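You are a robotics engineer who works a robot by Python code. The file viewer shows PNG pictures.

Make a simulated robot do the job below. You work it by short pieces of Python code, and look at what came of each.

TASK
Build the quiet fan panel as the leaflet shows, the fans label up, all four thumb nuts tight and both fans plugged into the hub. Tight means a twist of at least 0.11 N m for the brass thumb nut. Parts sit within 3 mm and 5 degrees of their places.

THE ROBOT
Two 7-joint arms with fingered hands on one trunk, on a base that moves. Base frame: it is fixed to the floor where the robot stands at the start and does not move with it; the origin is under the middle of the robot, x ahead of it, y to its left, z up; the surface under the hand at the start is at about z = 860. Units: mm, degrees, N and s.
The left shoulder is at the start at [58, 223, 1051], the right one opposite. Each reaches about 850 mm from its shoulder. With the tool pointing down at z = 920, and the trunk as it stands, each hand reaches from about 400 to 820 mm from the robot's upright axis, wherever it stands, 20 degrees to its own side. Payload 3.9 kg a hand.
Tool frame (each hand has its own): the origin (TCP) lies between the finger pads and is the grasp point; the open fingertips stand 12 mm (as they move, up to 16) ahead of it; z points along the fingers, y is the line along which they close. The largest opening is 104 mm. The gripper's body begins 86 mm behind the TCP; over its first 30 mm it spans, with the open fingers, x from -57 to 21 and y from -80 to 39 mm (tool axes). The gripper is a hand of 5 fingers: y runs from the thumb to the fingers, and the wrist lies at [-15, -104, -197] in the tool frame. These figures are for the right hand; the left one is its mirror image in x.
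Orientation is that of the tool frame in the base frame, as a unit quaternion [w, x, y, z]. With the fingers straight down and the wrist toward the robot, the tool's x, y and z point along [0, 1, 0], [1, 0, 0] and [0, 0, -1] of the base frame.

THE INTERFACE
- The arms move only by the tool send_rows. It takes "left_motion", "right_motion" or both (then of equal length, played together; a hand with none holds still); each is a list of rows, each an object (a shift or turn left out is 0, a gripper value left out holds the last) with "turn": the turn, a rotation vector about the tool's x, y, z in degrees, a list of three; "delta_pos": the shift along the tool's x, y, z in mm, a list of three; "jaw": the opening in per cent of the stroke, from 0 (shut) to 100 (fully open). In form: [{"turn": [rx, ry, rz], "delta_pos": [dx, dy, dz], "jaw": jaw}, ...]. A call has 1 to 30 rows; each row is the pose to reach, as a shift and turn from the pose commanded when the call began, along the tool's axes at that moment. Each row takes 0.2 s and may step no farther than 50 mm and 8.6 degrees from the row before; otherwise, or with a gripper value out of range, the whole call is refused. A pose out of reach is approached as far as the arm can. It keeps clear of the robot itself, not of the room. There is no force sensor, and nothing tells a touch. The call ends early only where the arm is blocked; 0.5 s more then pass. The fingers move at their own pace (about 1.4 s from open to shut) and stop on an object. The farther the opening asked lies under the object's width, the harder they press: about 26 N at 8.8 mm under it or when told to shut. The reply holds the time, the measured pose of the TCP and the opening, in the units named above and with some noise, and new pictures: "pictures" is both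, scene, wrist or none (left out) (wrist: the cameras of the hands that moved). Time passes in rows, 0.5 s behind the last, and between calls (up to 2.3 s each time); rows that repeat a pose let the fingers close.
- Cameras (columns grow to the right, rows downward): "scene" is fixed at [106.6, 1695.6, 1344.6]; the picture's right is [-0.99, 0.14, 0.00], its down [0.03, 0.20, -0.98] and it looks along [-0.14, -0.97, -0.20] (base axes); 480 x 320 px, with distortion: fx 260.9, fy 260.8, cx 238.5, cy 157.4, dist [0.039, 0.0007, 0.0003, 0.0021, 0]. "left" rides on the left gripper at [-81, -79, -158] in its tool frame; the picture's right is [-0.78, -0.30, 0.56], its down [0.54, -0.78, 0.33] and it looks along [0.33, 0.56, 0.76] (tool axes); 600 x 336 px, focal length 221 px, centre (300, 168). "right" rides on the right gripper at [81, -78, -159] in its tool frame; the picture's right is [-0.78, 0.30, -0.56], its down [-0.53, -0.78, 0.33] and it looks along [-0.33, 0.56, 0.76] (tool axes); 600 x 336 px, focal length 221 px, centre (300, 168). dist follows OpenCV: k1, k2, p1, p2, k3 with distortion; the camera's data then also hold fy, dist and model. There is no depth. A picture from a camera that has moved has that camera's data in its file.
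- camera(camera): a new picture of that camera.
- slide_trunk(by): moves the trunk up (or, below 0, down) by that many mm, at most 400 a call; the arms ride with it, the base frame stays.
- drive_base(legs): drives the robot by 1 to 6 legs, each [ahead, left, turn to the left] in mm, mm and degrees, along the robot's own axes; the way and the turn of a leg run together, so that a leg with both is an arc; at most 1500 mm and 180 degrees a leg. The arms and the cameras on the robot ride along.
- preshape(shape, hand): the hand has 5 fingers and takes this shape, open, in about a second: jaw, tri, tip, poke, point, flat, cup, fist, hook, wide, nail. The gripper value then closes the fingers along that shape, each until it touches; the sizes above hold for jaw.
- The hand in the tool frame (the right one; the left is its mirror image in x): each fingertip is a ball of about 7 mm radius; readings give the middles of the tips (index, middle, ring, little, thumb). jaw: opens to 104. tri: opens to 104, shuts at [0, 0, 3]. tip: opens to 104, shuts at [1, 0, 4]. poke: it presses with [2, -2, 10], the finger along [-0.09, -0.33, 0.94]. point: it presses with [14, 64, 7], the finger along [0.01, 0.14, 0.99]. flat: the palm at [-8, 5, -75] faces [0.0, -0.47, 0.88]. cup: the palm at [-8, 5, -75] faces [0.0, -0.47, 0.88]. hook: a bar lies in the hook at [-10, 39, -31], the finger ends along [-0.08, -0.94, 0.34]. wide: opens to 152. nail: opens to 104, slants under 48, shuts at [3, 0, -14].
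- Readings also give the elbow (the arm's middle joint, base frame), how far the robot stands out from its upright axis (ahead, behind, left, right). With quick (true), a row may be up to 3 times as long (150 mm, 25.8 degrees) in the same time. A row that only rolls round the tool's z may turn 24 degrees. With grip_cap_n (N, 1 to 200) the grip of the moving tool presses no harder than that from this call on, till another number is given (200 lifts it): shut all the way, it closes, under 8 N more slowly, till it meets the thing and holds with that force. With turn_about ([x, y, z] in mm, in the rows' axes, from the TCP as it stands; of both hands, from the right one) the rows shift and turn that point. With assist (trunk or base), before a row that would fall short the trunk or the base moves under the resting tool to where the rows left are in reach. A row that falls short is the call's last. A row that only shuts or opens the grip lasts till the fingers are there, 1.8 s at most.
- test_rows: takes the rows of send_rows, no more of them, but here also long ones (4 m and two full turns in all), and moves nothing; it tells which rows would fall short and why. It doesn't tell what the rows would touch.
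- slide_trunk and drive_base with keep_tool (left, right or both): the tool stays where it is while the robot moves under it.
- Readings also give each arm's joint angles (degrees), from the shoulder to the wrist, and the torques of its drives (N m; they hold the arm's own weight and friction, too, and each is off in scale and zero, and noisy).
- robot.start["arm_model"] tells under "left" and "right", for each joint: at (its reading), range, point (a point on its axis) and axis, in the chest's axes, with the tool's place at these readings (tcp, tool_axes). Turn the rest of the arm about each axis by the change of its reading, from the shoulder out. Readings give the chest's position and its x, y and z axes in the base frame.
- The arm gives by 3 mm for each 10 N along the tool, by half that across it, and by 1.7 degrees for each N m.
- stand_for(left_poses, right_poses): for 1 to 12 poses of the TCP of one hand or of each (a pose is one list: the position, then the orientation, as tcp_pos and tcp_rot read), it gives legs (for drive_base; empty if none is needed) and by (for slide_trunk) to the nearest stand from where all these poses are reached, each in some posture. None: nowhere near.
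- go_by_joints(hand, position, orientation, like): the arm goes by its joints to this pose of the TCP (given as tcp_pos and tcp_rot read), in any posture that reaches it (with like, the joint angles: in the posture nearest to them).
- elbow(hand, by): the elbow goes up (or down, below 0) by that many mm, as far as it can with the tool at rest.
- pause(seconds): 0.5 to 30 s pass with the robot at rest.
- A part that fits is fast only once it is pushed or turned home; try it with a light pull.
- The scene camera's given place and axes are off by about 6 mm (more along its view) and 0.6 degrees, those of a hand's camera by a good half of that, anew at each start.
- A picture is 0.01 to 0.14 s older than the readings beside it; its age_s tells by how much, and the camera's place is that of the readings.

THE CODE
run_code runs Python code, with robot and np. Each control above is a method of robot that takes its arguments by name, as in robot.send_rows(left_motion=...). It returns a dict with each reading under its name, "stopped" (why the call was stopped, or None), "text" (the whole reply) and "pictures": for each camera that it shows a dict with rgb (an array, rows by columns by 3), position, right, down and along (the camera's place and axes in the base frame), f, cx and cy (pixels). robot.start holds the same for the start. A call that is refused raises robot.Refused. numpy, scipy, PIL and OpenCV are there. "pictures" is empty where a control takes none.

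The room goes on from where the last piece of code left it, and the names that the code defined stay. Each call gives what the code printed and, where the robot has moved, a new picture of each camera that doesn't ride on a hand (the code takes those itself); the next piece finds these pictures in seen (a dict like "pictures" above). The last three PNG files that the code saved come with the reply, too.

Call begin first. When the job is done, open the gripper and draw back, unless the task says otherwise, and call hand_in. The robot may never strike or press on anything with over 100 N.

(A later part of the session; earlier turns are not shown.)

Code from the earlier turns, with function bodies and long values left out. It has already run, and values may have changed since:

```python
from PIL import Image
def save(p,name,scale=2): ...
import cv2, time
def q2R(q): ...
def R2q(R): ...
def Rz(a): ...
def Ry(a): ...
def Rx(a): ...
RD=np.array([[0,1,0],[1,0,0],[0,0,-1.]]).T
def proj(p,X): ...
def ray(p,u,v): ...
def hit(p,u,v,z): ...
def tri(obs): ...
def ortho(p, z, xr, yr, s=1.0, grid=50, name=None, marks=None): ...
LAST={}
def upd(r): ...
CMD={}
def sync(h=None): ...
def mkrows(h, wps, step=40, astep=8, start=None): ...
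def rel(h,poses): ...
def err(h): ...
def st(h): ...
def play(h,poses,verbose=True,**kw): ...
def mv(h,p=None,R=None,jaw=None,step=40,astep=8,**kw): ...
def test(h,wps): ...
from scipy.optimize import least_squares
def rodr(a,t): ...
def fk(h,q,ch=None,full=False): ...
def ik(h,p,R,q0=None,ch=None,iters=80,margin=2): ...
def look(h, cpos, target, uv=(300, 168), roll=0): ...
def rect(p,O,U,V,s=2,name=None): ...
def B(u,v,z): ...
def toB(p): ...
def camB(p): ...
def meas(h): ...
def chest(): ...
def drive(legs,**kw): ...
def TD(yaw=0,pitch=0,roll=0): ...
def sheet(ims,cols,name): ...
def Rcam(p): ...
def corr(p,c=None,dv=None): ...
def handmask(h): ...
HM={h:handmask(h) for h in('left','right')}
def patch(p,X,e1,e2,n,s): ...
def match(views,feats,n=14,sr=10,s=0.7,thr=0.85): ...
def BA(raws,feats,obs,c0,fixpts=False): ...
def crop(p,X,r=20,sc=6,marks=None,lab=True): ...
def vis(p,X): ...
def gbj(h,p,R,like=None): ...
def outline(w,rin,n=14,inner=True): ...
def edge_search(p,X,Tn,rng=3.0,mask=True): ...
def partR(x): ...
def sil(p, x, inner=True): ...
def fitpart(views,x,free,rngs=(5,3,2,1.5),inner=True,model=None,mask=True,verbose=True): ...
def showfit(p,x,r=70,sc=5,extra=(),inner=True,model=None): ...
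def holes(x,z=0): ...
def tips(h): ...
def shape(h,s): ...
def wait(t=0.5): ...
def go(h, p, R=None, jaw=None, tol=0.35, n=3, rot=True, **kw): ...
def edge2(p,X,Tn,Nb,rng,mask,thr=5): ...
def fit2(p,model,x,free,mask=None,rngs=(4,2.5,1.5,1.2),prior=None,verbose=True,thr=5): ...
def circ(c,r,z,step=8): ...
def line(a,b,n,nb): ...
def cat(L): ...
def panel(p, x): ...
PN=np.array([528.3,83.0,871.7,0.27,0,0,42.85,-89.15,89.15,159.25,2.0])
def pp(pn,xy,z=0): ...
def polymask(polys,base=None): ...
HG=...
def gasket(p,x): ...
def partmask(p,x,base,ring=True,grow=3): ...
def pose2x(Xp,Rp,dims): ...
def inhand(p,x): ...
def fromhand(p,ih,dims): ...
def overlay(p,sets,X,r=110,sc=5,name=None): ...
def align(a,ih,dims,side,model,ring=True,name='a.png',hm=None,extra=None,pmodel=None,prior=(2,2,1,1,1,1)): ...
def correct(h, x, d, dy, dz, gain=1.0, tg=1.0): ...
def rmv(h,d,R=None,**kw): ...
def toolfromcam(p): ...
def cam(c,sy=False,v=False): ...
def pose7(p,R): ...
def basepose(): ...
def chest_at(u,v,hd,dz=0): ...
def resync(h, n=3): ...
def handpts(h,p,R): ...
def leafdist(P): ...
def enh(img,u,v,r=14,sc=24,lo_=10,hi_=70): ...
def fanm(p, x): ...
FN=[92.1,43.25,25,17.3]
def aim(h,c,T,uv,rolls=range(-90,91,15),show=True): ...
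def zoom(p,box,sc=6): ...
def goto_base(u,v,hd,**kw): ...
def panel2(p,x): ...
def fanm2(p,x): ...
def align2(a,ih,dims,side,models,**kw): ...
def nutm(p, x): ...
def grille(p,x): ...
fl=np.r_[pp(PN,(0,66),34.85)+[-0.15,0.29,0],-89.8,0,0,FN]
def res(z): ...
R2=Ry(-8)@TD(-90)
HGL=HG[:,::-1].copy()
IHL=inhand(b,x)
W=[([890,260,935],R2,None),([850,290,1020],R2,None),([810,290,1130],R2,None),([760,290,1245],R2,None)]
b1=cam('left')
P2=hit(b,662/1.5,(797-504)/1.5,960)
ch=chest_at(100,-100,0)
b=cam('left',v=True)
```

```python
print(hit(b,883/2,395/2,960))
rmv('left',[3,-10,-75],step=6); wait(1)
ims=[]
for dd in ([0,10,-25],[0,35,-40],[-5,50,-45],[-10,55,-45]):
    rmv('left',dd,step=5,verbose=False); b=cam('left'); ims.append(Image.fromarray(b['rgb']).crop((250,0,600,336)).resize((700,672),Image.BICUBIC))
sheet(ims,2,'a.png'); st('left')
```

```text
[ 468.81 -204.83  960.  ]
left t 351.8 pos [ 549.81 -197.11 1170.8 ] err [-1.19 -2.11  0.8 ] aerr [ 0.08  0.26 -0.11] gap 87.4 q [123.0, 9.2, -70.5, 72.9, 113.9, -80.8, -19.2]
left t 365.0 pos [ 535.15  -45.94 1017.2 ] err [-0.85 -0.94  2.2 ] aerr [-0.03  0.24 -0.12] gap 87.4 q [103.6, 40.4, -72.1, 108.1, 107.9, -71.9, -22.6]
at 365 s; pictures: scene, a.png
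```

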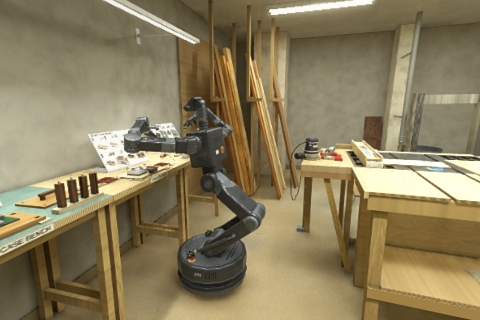

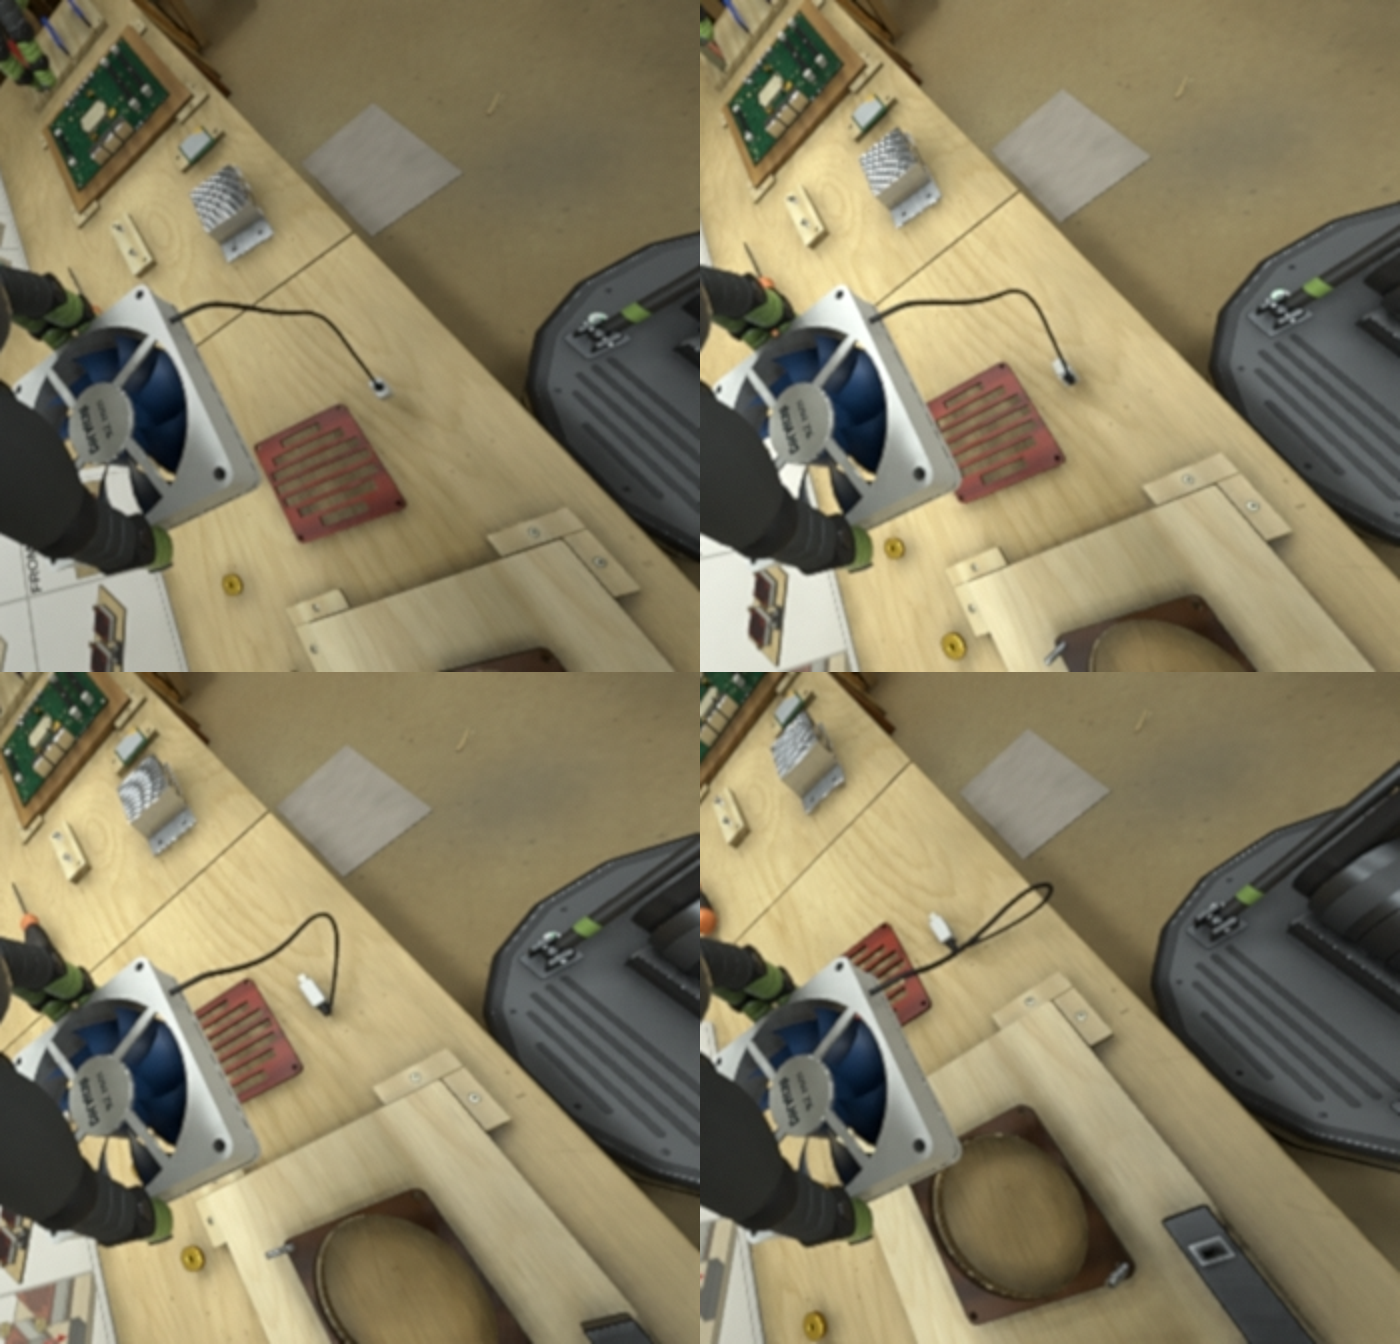

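```python
mv('left',[527,17,972],step=6)
b=cam('left',v=True); save(b,'a.png')
x=fit2(b,fanm,fromhand(b,IHL,FN),[0,1,2,3,4,5],HGL,rngs=(4,2.5,2),thr=3,prior=[2,2,2,2,2,2]); print(inhand(b,x)[0])
for c,uv in [([400,-150,1090],(140,130)),([420,-170,1120],(140,130))]:
    o=aim('right',c,[528,17,920],uv,rolls=range(-120,121,15))
    for k in o[:3]:
        P=handpts('right',k[2],k[3]); Q=handpts('left',*CMD['left']); print(k[1],np.linalg.norm(P[:,None]-Q[None],axis=2).min().round(),P[:,1].max())
```

```text
left t 368.0 pos [525.05  16.43 973.7 ] err [-1.95 -0.57  1.7 ] aerr [-0.03  0.24 -0.12] gap 89.1 q [99.2, 52.5, -72.9, 114.4, 109.4, -70.0, -30.3]
pic 101 tool [524.29  17.4  971.8 ] -cmd [-2.71  0.4  -0.2 ] [ 0.07  0.24 -0.14]
fit [524.7   18.8  977.83 -91.03   0.93   1.38  92.1   43.25  25.    17.3 ] n 88 med 0.292 sd [0.19 0.14 0.28 0.12 0.24 0.22]
[ 1.22 -1.41 -5.92]
25 -30 [ 551.6  -148.37  967.1 ] [109.  49. -95. 137.  40. -59.  82.] minz 925 elbow [ 378. -557. 1116.]
29 -15 [ 529.48 -154.87  944.05] [107.  49. -96. 140.  40. -65.  97.] minz 899 elbow [ 377. -560. 1109.]
29 -45 [ 568.22 -135.66  992.1 ] [110.  47. -93. 133.  41. -54.  67.] minz 950 elbow [ 383. -551. 1124.]
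39 -60 [ 578.22 -117.62 1017.34] [112.  45. -92. 130.  42. -50.  53.] minz 970 elbow [ 390. -541. 1133.]
51 -75 [ 580.91  -95.48 1041.12] [114.  42. -91. 128.  45. -45.  38.] minz 992 elbow [ 398. -528. 1144.]
-30 48.0 -95.76499569822066
-15 59.0 -114.65917986858273
-45 43.0 -72.43270730545835
20 -30 [ 562.99 -158.    987.71] [113.  51. -94. 130.  58. -51.  65.] minz 950 elbow [ 364. -567. 1132.]
23 -15 [ 540.35 -167.74  966.37] [112.  53. -95. 134.  58. -56.  80.] minz 926 elbow [ 359. -573. 1126.]
28 -45 [ 579.63 -142.58 1011.12] [114.  49. -93. 126.  59. -46.  50.] minz 973 elbow [ 373. -557. 1139.]
33 0 [ 513.26 -171.15  948.56] [112.  54. -96. 138.  59. -61.  96.] minz 911 elbow [ 356. -575. 1123.]
39 -60 [ 589.15 -122.53 1035.  ] [116.  46. -92. 123.  62. -42.  34.] minz 992 elbow [ 382. -545. 1147.]
-30 61.0 -99.21094839487502
-15 66.0 -120.28247524675379
-45 43.0 -74.59271983604887
at 368 s; pictures: scene, a.png
```

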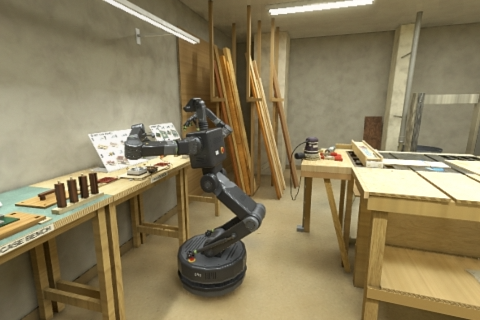

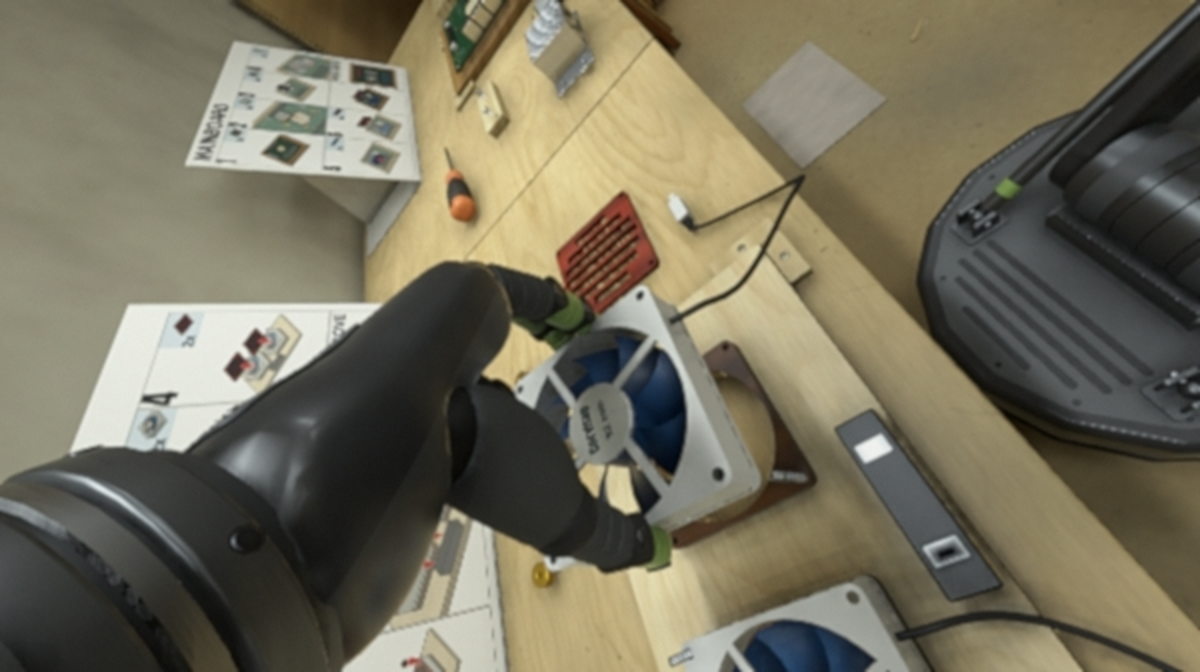

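```python
o=aim('right',[420,-185,1115],[528,17,920],(140,130),rolls=[-30]); k=o[0]
mv('right',k[2]+[0,-80,70],k[3]); mv('right',k[2],step=20)
a=cam('right'); save(a,'b.png')
def lefthand_mask(p,base):
    tp,tR=CMD['left']; m=base.copy()
    for seg,r in [(((0,55,3),(0,62,-30)),22),(((0,62,-30),(10,35,-90)),36),(((0,-55,3),(0,-45,-50)),15),(((0,-45,-50),(0,-30,-110)),25),(((15,10,-90),(15,-104,-197)),48)]:
        for t in np.linspace(0,1,8):
            X=tp+tR@(np.array(seg[0])*(1-t)+np.array(seg[1])*t); dz=(X-p['position'])@p['along']
            if dz>20: cv2.circle(m,tuple(int(v) for v in proj(p,X)),int(r*p['f']/dz),0,-1)
    return m
MR=lefthand_mask(a,HM['right'])
xr=fit2(a,fanm2,x,[0,1,2,3,4,5],MR,prior=[3,3,3,2,2,2]); ok1=fit2.ok
m=partmask(a,fl,partmask(a,xr,MR,False),False,1)
pn=fit2(a,panel2,PN,[0,1,2,3],m,prior=[3,3,1,.3])
overlay(a,[(fanm2(a,xr)[0][ok1],(255,0,0)),(panel2(a,pn)[0][fit2.ok],(0,0,255))],np.array([528,17,900.]),name='a.png')
```

```text
23 -30 [ 565.54 -163.21  986.81] [112.  54. -94. 130.  57. -46.  62.] minz 946 elbow [ 354. -577. 1124.]
right t 370.2 pos [ 565.45 -242.23 1058.5 ] err [-0.1   0.98  1.69] aerr [0.03 0.11 0.07] gap 102.1 q [114.8, 66.8, -82.5, 125.9, 84.3, -50.3, 36.7]
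right t 372.0 pos [ 565.63 -161.7   986.7 ] err [ 0.09  1.5  -0.11] aerr [0.03 0.11 0.07] gap 102.1 q [107.2, 54.3, -87.3, 130.7, 58.0, -49.9, 60.0]
fit [525.31  20.22 978.41 -90.75   1.14   1.35  92.1   43.25  25.    17.3 ] n 90 med 0.106 sd [0.17 0.57 0.45 0.11 0.17 0.16]
fit [528.18  83.78 870.99   0.31   0.     0.    42.85 -89.15  89.15 159.25   2.  ] n 105 med 0.061 sd [0.07 0.09 0.17 0.04]
at 372 s; pictures: scene, b.png, a.png
```

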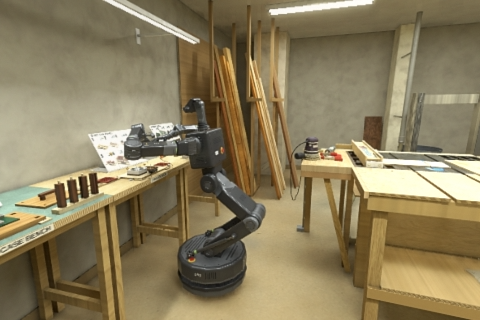

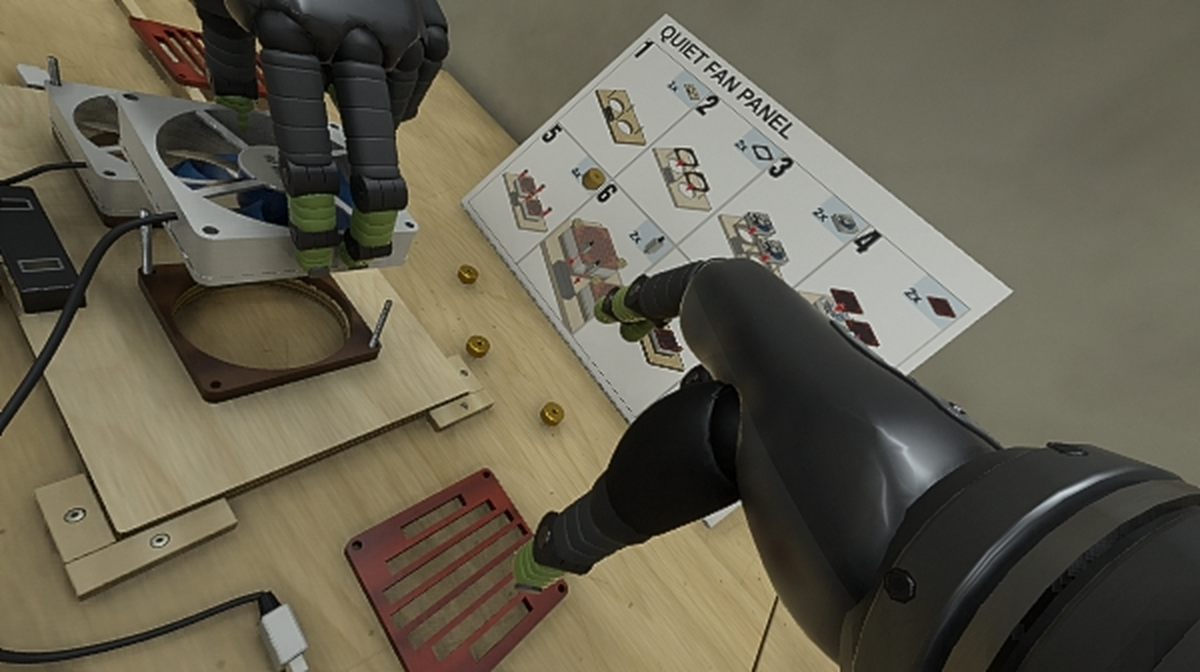

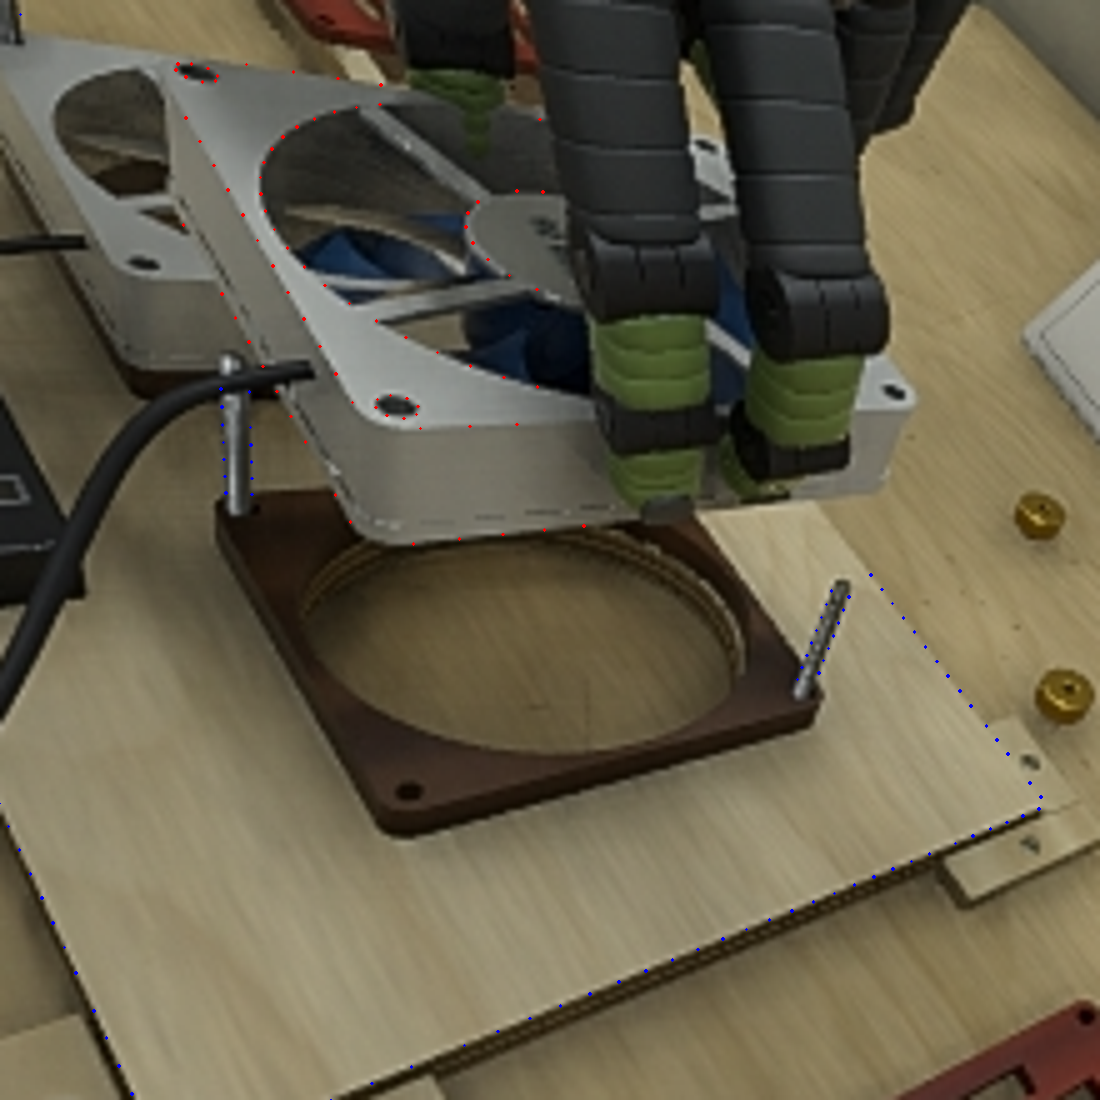

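```python
def reg(p,pn):
    Rr=partR(PN)@partR(pn).T; q=dict(p); q['position']=Rr@(p['position']-pn[:3])+PN[:3]
    for k in('right','down','along'): q[k]=Rr@p[k]
    if 'tool' in p: q['tool']=(Rr@(p['tool'][0]-pn[:3])+PN[:3],Rr@p['tool'][1])
    return q
def fitN(views,masks,model,x,free,prior,rngs=(3,2,1.5),wts=None):
    x=np.array(x,float); x0=x.copy(); wts=wts or [1]*len(views)
    for rng in rngs:
        E=[edge2(p,*model(p,x),rng,m,3) for p,m in zip(views,masks)]
        def res(z):
            y=x.copy();y[free]=z
            return np.concatenate([w*(((proj(p,model(p,y)[0])-e)*n).sum(1))[ok] for p,(e,n,ok),w in zip(views,E,wts)]+[0.25*(z-x0[free])/np.array(prior)])
        s=least_squares(res,x[free],loss='cauchy',f_scale=0.35); x[free]=s.x
    fitN.ok=[e[2] for e in E]; fitN.med=np.median(abs(s.fun)); return x
def holeoff(x,side):
    S=np.array([pp(PN,(-41.25,side*66+41.25),50.6),pp(PN,(41.25,side*66-41.25),50.6)])
    H=holes(x,-x[8]); H=np.array([H[np.argmin(np.linalg.norm(H[:,:2]-s[:2],axis=1))] for s in S])
    d=H-S; dy=np.degrees(np.arctan2(*(H[1]-H[0])[1::-1])-np.arctan2(*(S[1]-S[0])[1::-1]))
    return d.mean(0),dy
def stereo_fan():
    global IHL
    a=cam('right'); b=cam('left'); x0=fromhand(b,IHL,FN)
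    MR=lefthand_mask(a,HM['right'])
    a=reg(a,fit2(a,panel2,PN,[0,1,2,3],partmask(a,fl,partmask(a,x0,MR,False),False,1),prior=[3,3,1,.3],verbose=False))
    pb=fit2(b,panel2,PN,[0,1,2,3],partmask(b,fl,partmask(b,x0,HGL,False),False,1),prior=[3,3,1,.3],rngs=(4,2.5,2),thr=2,verbose=False)
    b=reg(b,pb); x0=fromhand(b,IHL,FN)
    x=fitN([a,b],[MR,HGL],fanm2,x0,[0,1,2,3,4,5],[2,2,2,1,1,1],wts=[1,0.6]); d,dy=holeoff(x,-1)
    xa=fitN([a],[MR],fanm2,x,[0,1,2,3,4,5],[2,2,2,1,1,1]); xb=fitN([b],[HGL],fanm2,x,[0,1,2,3,4,5],[2,2,2,1,1,1])
    print('d',d,'dy %.2f'%dy,'tilt',x[4:6],'| R',holeoff(xa,-1)[0],'L',holeoff(xb,-1)[0],'ih',inhand(b,x)[0],'pb',pb[:4]-PN[:4])
    IHL=inhand(b,x)
    sheet([overlay(a,[(fanm2(a,x)[0],(255,0,0))],x[:3]+[0,0,-20],r=90,sc=4),overlay(b,[(fanm2(b,x)[0],(255,0,0))],x[:3],r=90,sc=4)],2,'a.png')
    return x,d,dy
x,d,dy=stereo_fan()
for i in range(3):
    correct('left',x,d,dy,6 if i==0 else 3,0.95,0.8); x,d,dy=stereo_fan()
    if i>0 and np.linalg.norm(d[:2])<0.4 and abs(dy)<0.3: break
```

```text
d [-2.59  3.66 31.36] dy -1.06 tilt [1.12 1.37] | R [-2.64  3.32 31.61] L [-3.47  4.3  32.71] ih [ 1.4  -1.38 -5.89] pb [ 0.59 -0.17  0.85  0.06]
left t 374.3 pos [528.05  13.31 947.7 ] err [-1.76 -0.57  1.  ] aerr [-0.01 -0.42 -0.03] gap 87.6 q [96.1, 52.8, -73.7, 115.2, 106.8, -66.7, -29.9]
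d [ 0.41 -1.64  5.57] dy -0.04 tilt [0.54 0.24] | R [ 0.46 -1.33  5.27] L [-0.04 -1.15  6.45] ih [ 1.23 -1.4  -5.91] pb [ 0.39  0.09  0.84 -0.04]
left t 374.8 pos [528.45  14.82 945.1 ] err [-1.11 -0.68  0.96] aerr [-0.08 -0.21 -0.2 ] gap 87.5 q [95.7, 53.0, -73.7, 115.1, 107.2, -66.7, -30.3]
d [-0.3  -0.28  2.88] dy 0.17 tilt [-0.09 -0.03] | R [-0.26 -0.22  2.83] L [-0.8   0.    3.47] ih [ 1.36 -1.5  -5.86] pb [-0.   -0.23  0.96 -0.  ]
left t 375.1 pos [528.4   14.69 945.1 ] err [-1.41 -1.08  0.84] aerr [-0.1  -0.14 -0.04] gap 87.5 q [95.7, 53.1, -73.7, 115.1, 107.2, -66.7, -30.3]
d [-0.44 -0.32  2.89] dy 0.16 tilt [-0.11 -0.05] | R [-0.37 -0.14  2.76] L [-0.87 -0.19  3.28] ih [ 1.33 -1.49 -5.83] pb [ 0.05 -0.25  0.93  0.  ]
at 375 s; pictures: scene, a.png
```

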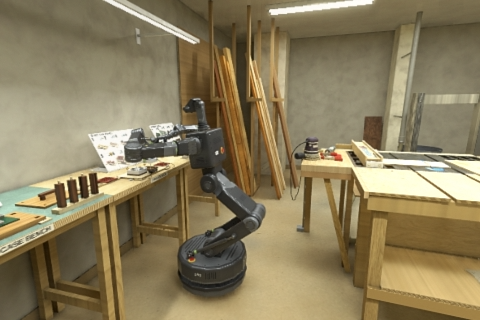

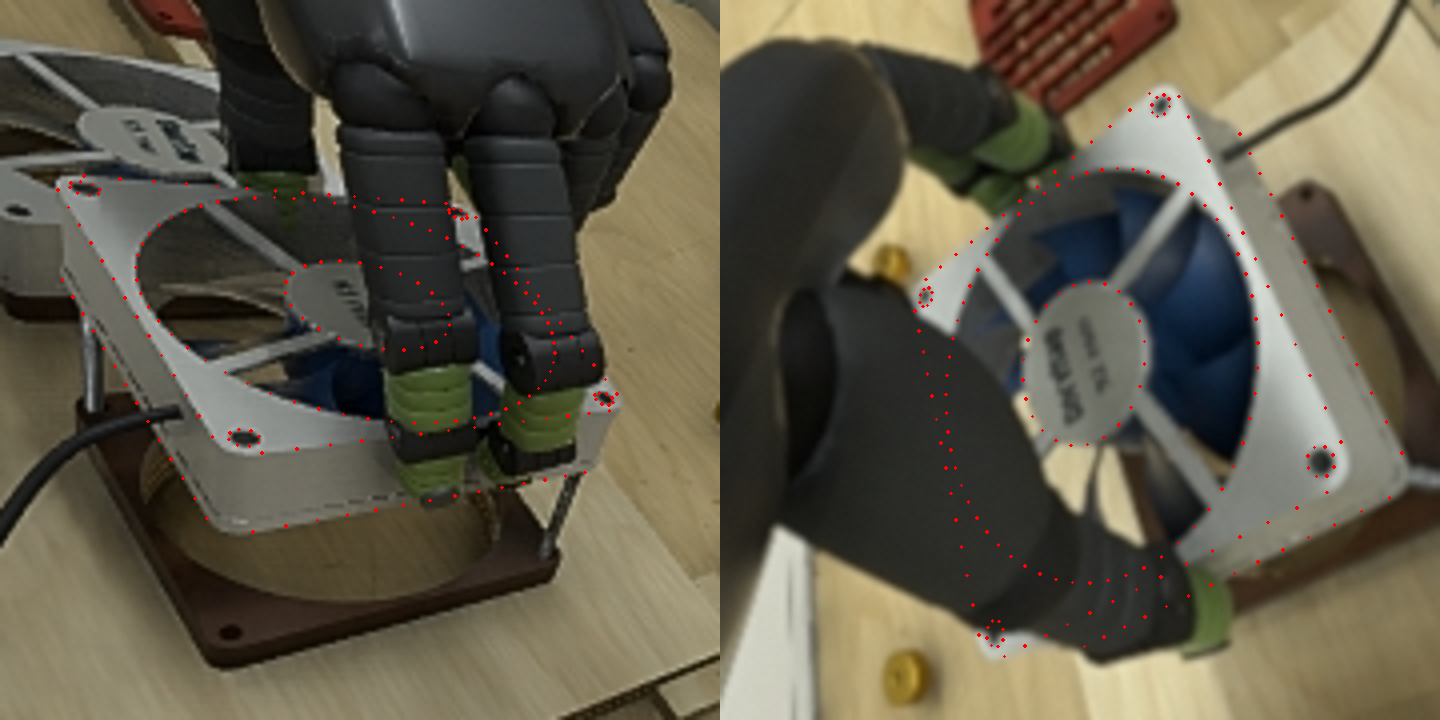

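```python
z0=IHL[0][2]
rmv('left',[0.2,0.1,-9],step=1.5); x,d,dy=stereo_fan()
if abs(IHL[0][2]-z0)<0.7 and d[2]<-4.5:
    rmv('left',[0,0,-20],step=3); x,d,dy=stereo_fan()
    if abs(IHL[0][2]-z0)<1:
        rmv('left',[0,0,-41-d[2]],step=2.5); x,d,dy=stereo_fan()
```

```text
left t 377.0 pos [528.33  15.54 935.3 ] err [-1.68 -0.33  0.04] aerr [-0.1  -0.14 -0.04] gap 87.4 q [94.5, 53.4, -74.1, 115.3, 106.3, -65.9, -30.9]
d [ 0.34  0.53 -6.65] dy -0.16 tilt [ 0.11 -0.  ] | R [ 0.47  0.95 -6.99] L [-0.08  0.64 -6.38] ih [ 1.37 -1.61 -6.12] pb [0.31 1.14 0.2  0.09]
left t 378.9 pos [528.62  14.68 916.4 ] err [-1.39 -1.18  1.14] aerr [-0.1  -0.14 -0.04] gap 87.4 q [92.0, 53.7, -75.8, 115.7, 104.2, -63.5, -31.9]
d [  0.24   0.25 -26.42] dy -0.02 tilt [-0.23  0.1 ] | R [  0.34   0.35 -26.46] L [ -0.21   0.47 -25.97] ih [ 1.29 -1.75 -6.27] pb [ 0.89 -0.03  0.49  0.04]
left t 380.4 pos [529.22  15.07 901.7 ] err [-0.8  -0.8   1.01] aerr [-0.1  -0.14 -0.04] gap 87.4 q [90.3, 53.8, -76.4, 116.0, 102.7, -62.1, -32.4]
d [  0.37  -0.06 -40.69] dy -0.01 tilt [-0.35  0.11] | R [  0.33  -0.39 -40.29] L [  0.32  -0.25 -40.88] ih [ 1.23 -1.57 -6.21] pb [-0.11 -1.13  0.28 -0.01]
at 380 s; pictures: scene, a.png
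```

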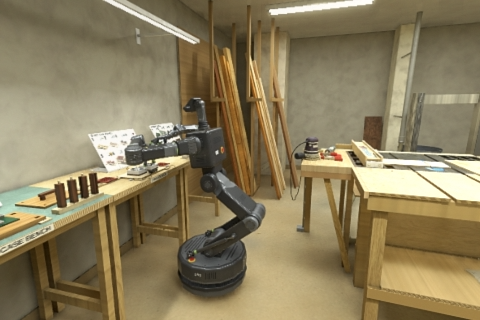

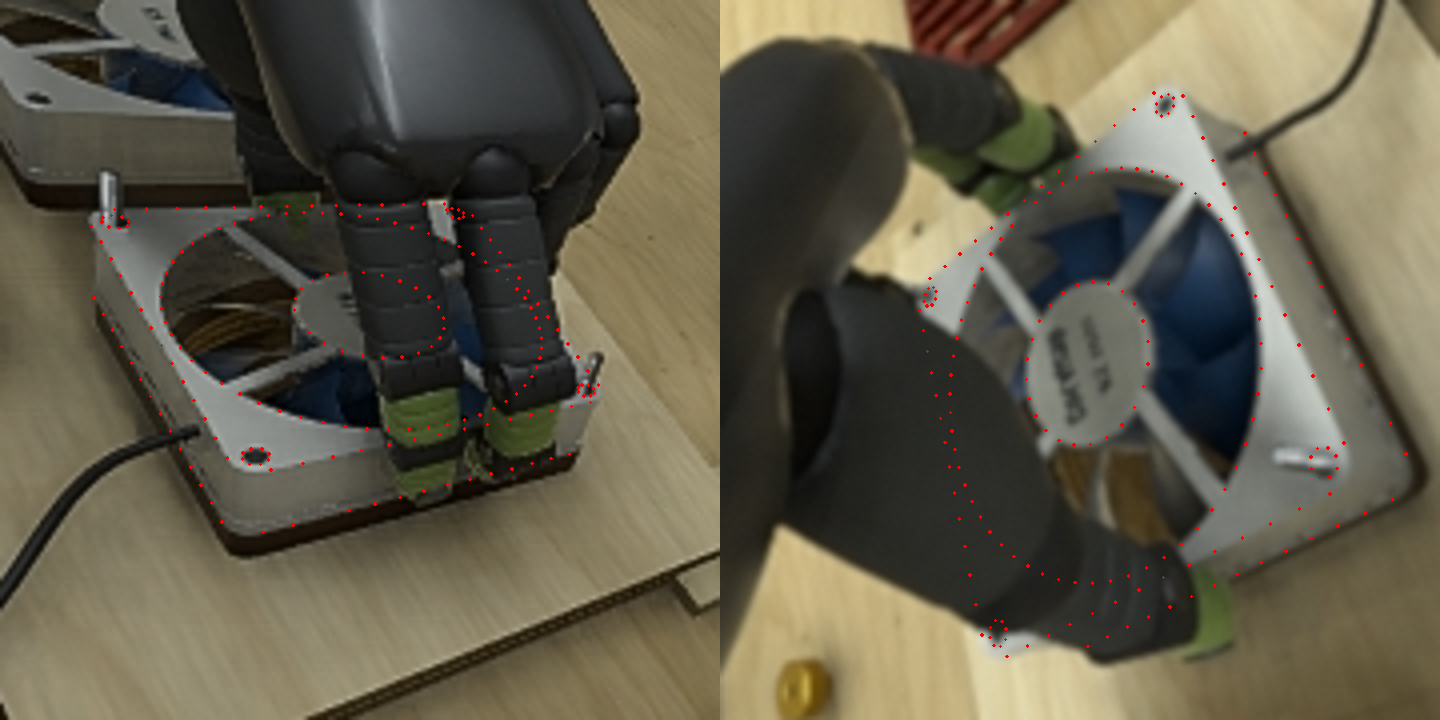

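```python
rmv('left',[0,0,-0.8]); mv('left',jaw=98); print(LAST['left_finger_gap']); rmv('left',[0,0,60],step=10); mv('left',[480,260,1100],TD(-40))
a=cam('right'); fr=fit2(a,fanm2,[528.6,17,906.5,-90,0,0]+FN,[0,1,2,3,4,5]); pn=fit2(a,panel2,PN,[0,1,2,3],partmask(a,fl,partmask(a,fr,HM['right'],False),False),prior=[3,3,1,.3]); print(fr[:3]-pp(pn,(0,-66)))
fr=np.r_[PN[:3]+fr[:3]-pn[:3],fr[3],0,0,FN]
goto_base(60,20,0)
mv('right',[560,-170,960],TD(87.15)); resync('right',2)
a=cam('right',v=True); save(a,'a.png')
x=fit2(a,grille,[550,-170.6,866,-2.85,0,0,92,43,6],[0,1,2,3,8],prior=[3,3,3,2,1])
```

```text
left t 380.9 pos [529.22  15.07 901.5 ] err [-0.8  -0.8   1.61] aerr [-0.1  -0.14 -0.04] gap 87.4 q [90.3, 53.8, -76.4, 115.9, 102.6, -62.1, -32.4]
left t 386.1 pos [528.89  16.24 900.5 ] err [-1.12  0.38  0.61] aerr [-0.1  -0.14 -0.04] gap 96.8 q [90.2, 53.8, -76.5, 116.0, 102.6, -62.0, -32.5]
96.8
left t 387.7 pos [528.83  14.23 961.2 ] err [-1.18 -1.64  1.31] aerr [-0.1  -0.14 -0.04] gap 96.8 q [95.9, 52.4, -71.9, 114.2, 108.0, -68.7, -29.9]
left t 390.2 pos [ 478.87  260.27 1100.4 ] err [-1.13  0.27  0.4 ] aerr [-0.23  0.11 -0.04] gap 96.8 q [111.0, 82.0, -59.3, 107.4, 113.0, -93.6, -5.8]
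fit [528.89  17.03 907.14 -89.6   -0.28   0.18  92.1   43.25  25.    17.3 ] n 218 med 0.11 sd [0.08 0.17 0.19 0.08 0.1  0.1 ]
fit [528.05  83.53 871.58   0.35   0.     0.    42.85 -89.15  89.15 159.25   2.  ] n 113 med 0.048 sd [0.06 0.08 0.13 0.03]
[ 0.44 -0.5  35.56]
base None [60.6, -10.2, -24.5] [59.23 16.37  0.  ]
(np.float64(59.23295816417613), np.float64(16.366327233712557), 0.5) elbows [ 170.13  564.6  1097.2 ] [ 317.93 -459.15 1108.6 ]
right t 394.0 pos [ 560.26 -171.71  958.4 ] err [ 0.26 -1.71 -1.6 ] aerr [0.25 0.52 0.19] gap 102.1 q [105.9, 52.5, -85.6, 90.9, 122.9, -75.5, -49.1]
resync [ 1.23 -2.07  0.05] [0.1  0.24 0.08]
pic 118 tool [ 562.02 -171.98  960.47] -cmd [0.79 0.09 0.42] [ 0.05 -0.01 -0.  ]
fit [ 549.47 -171.96  866.11   -2.73    0.      0.     92.     43.      6.64] n 76 med 0.066 sd [0.13 0.14 0.35 0.09 1.1 ]
at 395 s; pictures: scene, a.png
```

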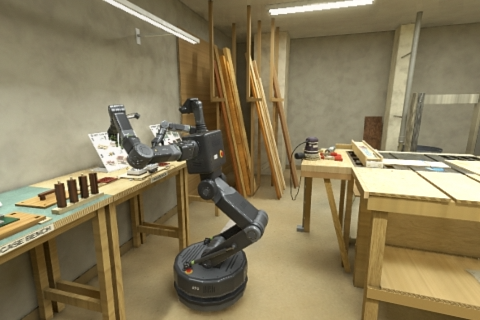

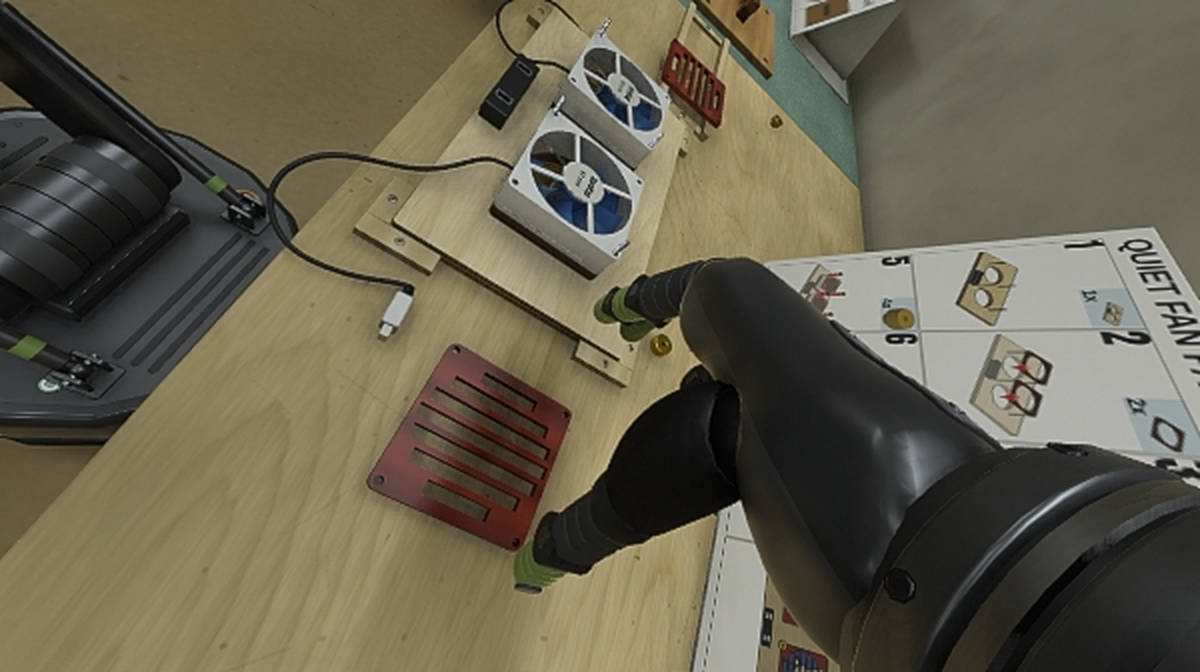

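```python
GR=[92,43,6]
mv('right',[549.8,-171.5,895],TD(87.2),step=20)
a=cam('right',v=True); x=fit2(a,grille,[549.5,-171.5,866,-2.8,0,0]+GR,[0,1,2,3],prior=[3,3,1,2]); off=x[:3]-a['tool'][0]; print(off)
rmv('right',[off[0],off[1],off[2]+5.0],step=5); a=cam('right',v=True); print(tips('right'))
mv('right',jaw=0,grip_cap_n=8); wait(1.0); print(LAST['right_finger_gap'],LAST['right_fingertips'])
rmv('right',[0,0,16],step=4)
a=cam('right',v=True)
x=fit2(a,grille,list(a['tool'][0]+[0,0,-5])+[-2.8,0,0]+GR,[0,1,2,3,4,5],HG,prior=[3,3,3,2,3,3]); IH=inhand(a,x); print(IH[0])
overlay(a,[(grille(a,x)[0][fit2.ok],(0,255,255))],x[:3],name='a.png')
```

```text
right t 396.3 pos [ 548.95 -171.58  893.7 ] err [-0.85 -0.08 -1.3 ] aerr [ 0.13 -0.09  0.14] gap 102.1 q [98.1, 55.2, -87.5, 95.9, 118.6, -67.6, -51.4]
pic 119 tool [ 549.67 -171.05  893.96] -cmd [-0.13  0.45 -1.04] [ 0.22 -0.09  0.06]
fit [ 548.59 -171.4   865.08   -2.76    0.      0.     92.     43.      6.  ] n 55 med 0.047 sd [0.08 0.12 0.25 0.1 ]
[ -1.07  -0.35 -28.87]
right t 397.9 pos [ 548.19 -171.38  872.4 ] err [-0.54  0.47  1.27] aerr [ 0.25 -0.07  0.03] gap 102.1 q [95.3, 55.5, -87.8, 96.2, 117.3, -65.4, -52.7]
pic 120 tool [ 549.58 -172.48  870.7 ] -cmd [ 0.85 -0.63 -0.42] [ 0.36 -0.14 -0.02]
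[[ 541.86 -111.79  869.45]
 [ 560.22 -110.98  868.87]
 [ 573.04 -180.23  927.59]
 [ 584.07 -181.69  934.  ]
 [ 545.15 -230.19  869.54]]
right t 399.0 pos [ 548.18 -171.61  872.  ] err [-0.54  0.24  0.87] aerr [ 0.07 -0.34  0.14] gap 91.6 q [95.4, 55.4, -87.8, 96.4, 117.0, -65.3, -52.4]
90.4 [[7.9, 51.2, 5.5], [-8.9, 48.8, 3.5], [-25.4, -6.3, -60.8], [-36.5, -7.4, -66.4], [0.3, -52.9, 3.2]]
right t 401.3 pos [ 548.93 -170.6   886.1 ] err [ 0.2   1.25 -1.03] aerr [-0.18 -0.27  0.03] gap 71.2 q [96.8, 55.3, -86.9, 96.3, 117.4, -67.2, -51.2]
pic 121 tool [ 548.41 -171.15  887.8 ] -cmd [-0.32  0.7   0.67] [-0.1  -0.26  0.13]
fit [ 546.3  -171.16  875.55   -2.97    1.18    4.     92.     43.      6.  ] n 27 med 0.039 sd [0.73 1.49 4.28 0.76 2.88 1.42]
[ 2.16 -0.09 12.24]
at 402 s; pictures: scene, a.png
```

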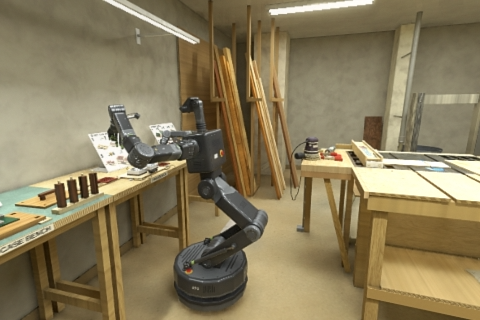

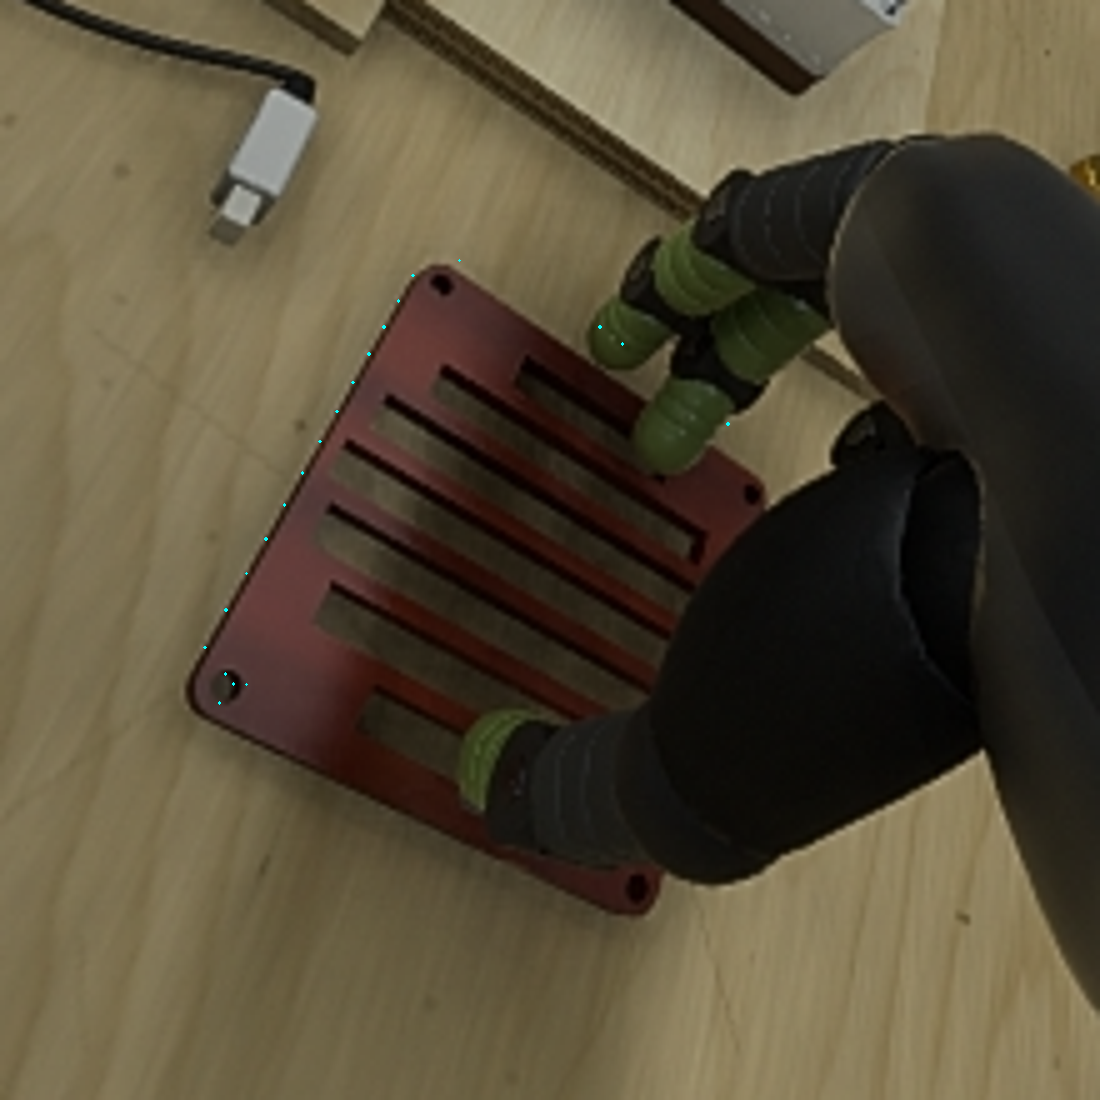

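```python
rmv('right',[0,0,12],jaw=100); wait(1.0); print(LAST['right_finger_gap'])
a=cam('right',v=True); x=fit2(a,grille,[549.5,-171.5,866,-2.8,0,0]+GR,[0,1,2,3],prior=[3,3,1,2]); off=x[:3]-a['tool'][0]; print(off)
Rg=Rz(x[3]+90)@RD@Rx(-0.6)
print((np.array(LAST['right_fingertips'])@Rg.T)[[0,1,4],2])
mv('right',[CMD['right'][0][0]+off[0],CMD['right'][0][1]+off[1],874],Rg,jaw=94,step=6); wait(1); print(LAST['right_finger_gap'])
for i in range(4):
    rmv('right',[0,0,-1.5],verbose=False); a=cam('right'); x=fit2(a,grille,x,[0,1,2,3],HG,prior=[3,3,3,2],verbose=False)
    print(CMD['right'][0][2],'tool above grille top',(a['tool'][0]-x[:3]),np.array(LAST['right_fingertips'])[[0,1,4]].ravel(),LAST['right_joint torques'])
overlay(a,[],x[:3],name='a.png')
```

```text
right t 404.2 pos [ 548.87 -170.95  898.9 ] err [ 0.15  0.9  -0.23] aerr [-0.2  -0.16  0.03] gap 45.3 q [97.8, 55.2, -86.2, 96.2, 117.8, -68.5, -50.4]
96.7
pic 122 tool [ 548.72 -170.83  898.12] -cmd [-0.01  1.02 -1.01] [-0.13 -0.23  0.08]
fit [ 548.38 -172.79  865.13   -3.33    0.      0.     92.     43.      6.  ] n 54 med 0.063 sd [0.08 0.12 0.27 0.11]
[ -0.34  -1.96 -32.99]
[-2.29 -3.68 -1.53]
right t 408.3 pos [ 547.78 -173.34  873.4 ] err [-0.61  0.47 -0.6 ] aerr [-0.37  0.08  0.09] gap 94.5 q [97.0, 56.0, -88.9, 96.6, 118.1, -65.4, -52.2]
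94.5
872.5 tool above grille top [-0.21 -0.66  6.43] [  8.1  55.7   3.7  -9.2  55.8   4.7   0.5 -56.    2.1] [13.39, -0.35, 7.34, 1.72, 0.55, 0.7, -0.13]
871.0 tool above grille top [-0.16 -0.34  6.11] [  8.1  55.7   3.7  -9.2  55.8   4.7   0.5 -56.    2.1] [12.42, 0.24, 7.27, 1.52, 0.43, 0.5, -0.09]
869.5 tool above grille top [-0.22 -0.27  5.91] [  8.1  55.7   3.7  -9.2  55.8   4.7   0.5 -56.    2.1] [11.79, 1.0, 6.31, 1.17, 0.29, 0.4, -0.1]
868.0 tool above grille top [-0.04 -0.16  5.37] [  8.1  55.7   3.7  -9.2  55.8   4.7   0.5 -57.2   1.9] [10.99, -0.03, 6.12, 1.79, 0.25, 0.37, -0.14]
at 411 s; pictures: scene, a.png
```

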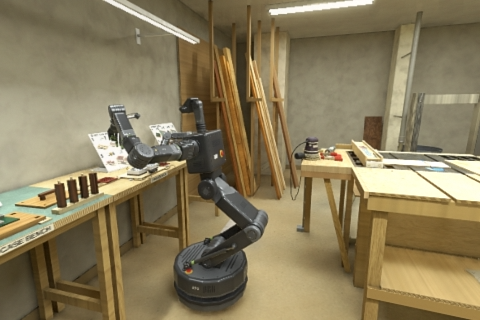

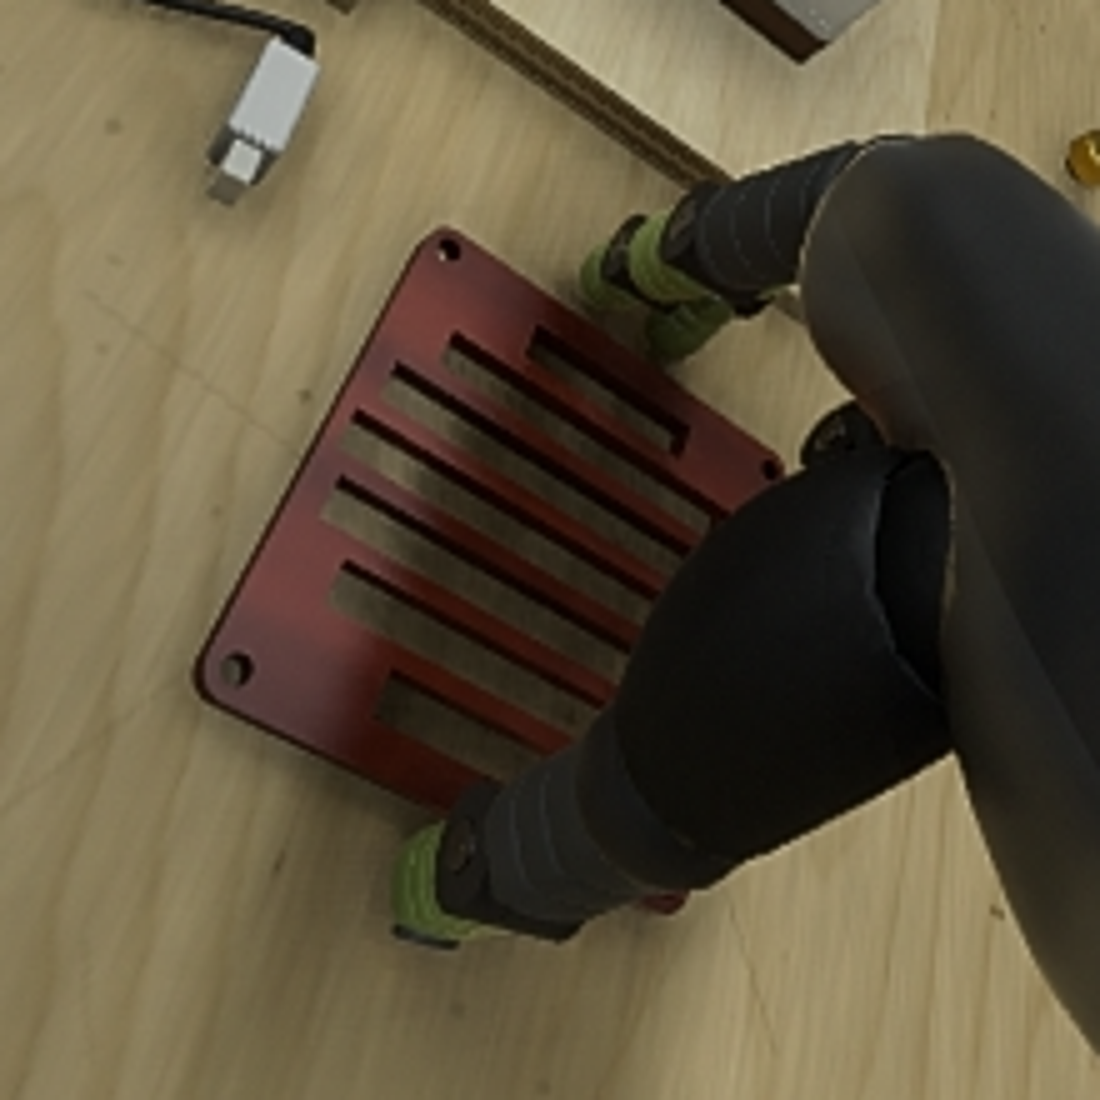

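```python
rmv('right',[0,0,2.0],verbose=False)
mv('right',jaw=0,grip_cap_n=4); 
for i in range(3): wait(0.7); print(LAST['right_finger_gap'],np.array(LAST['right_fingertips'])[[0,1,4]].ravel())
ims=[]
for i in range(3):
    rmv('right',[0,0,3],step=1.0,verbose=False); a=cam('right'); x0=x.copy(); x0[2]=a['tool'][0][2]-6.4
    y=fit2(a,grille,x0,[0,1,2,3,4,5],HG,prior=[3,3,3,2,3,3],verbose=False); print(LAST['right_finger_gap'],np.array(LAST['right_fingertips'])[[0,1,4]].ravel(),y[:6],inhand(a,y)[0])
    ims.append(overlay(a,[],y[:3],r=85,sc=3))
    if LAST['right_finger_gap']<83: break
sheet(ims,3,'a.png')
```

```text
right t 412.2 pos [ 547.31 -172.57  871.  ] err [-1.08  1.24  1.  ] aerr [ 0.14 -0.17  0.09] gap 87.9 q [96.3, 56.1, -88.6, 96.6, 118.1, -64.8, -52.7]
86.1 [  9.   52.    4.   -8.9  51.3   4.6  -0.2 -51.3   2.9]
86.0 [  8.1  51.9   3.6  -8.9  51.3   4.6  -0.2 -51.3   2.9]
86.0 [  8.1  51.9   3.6  -8.9  51.3   4.6  -0.2 -51.3   2.9]
85.5 [  7.9  50.4   3.7  -8.5  50.9   3.9  -0.4 -49.3   3. ] [ 548.28 -171.57  868.22   -3.47   -2.73   -0.3 ] [0.34 2.86 5.5 ]
80.0 [  8.5  47.    4.2  -8.2  50.3   4.1  -0.6 -47.    3.2] [ 545.83 -173.93  874.58   -3.11   -2.72   -0.  ] [1.45 0.45 0.96]
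at 416 s; pictures: scene, a.png
```

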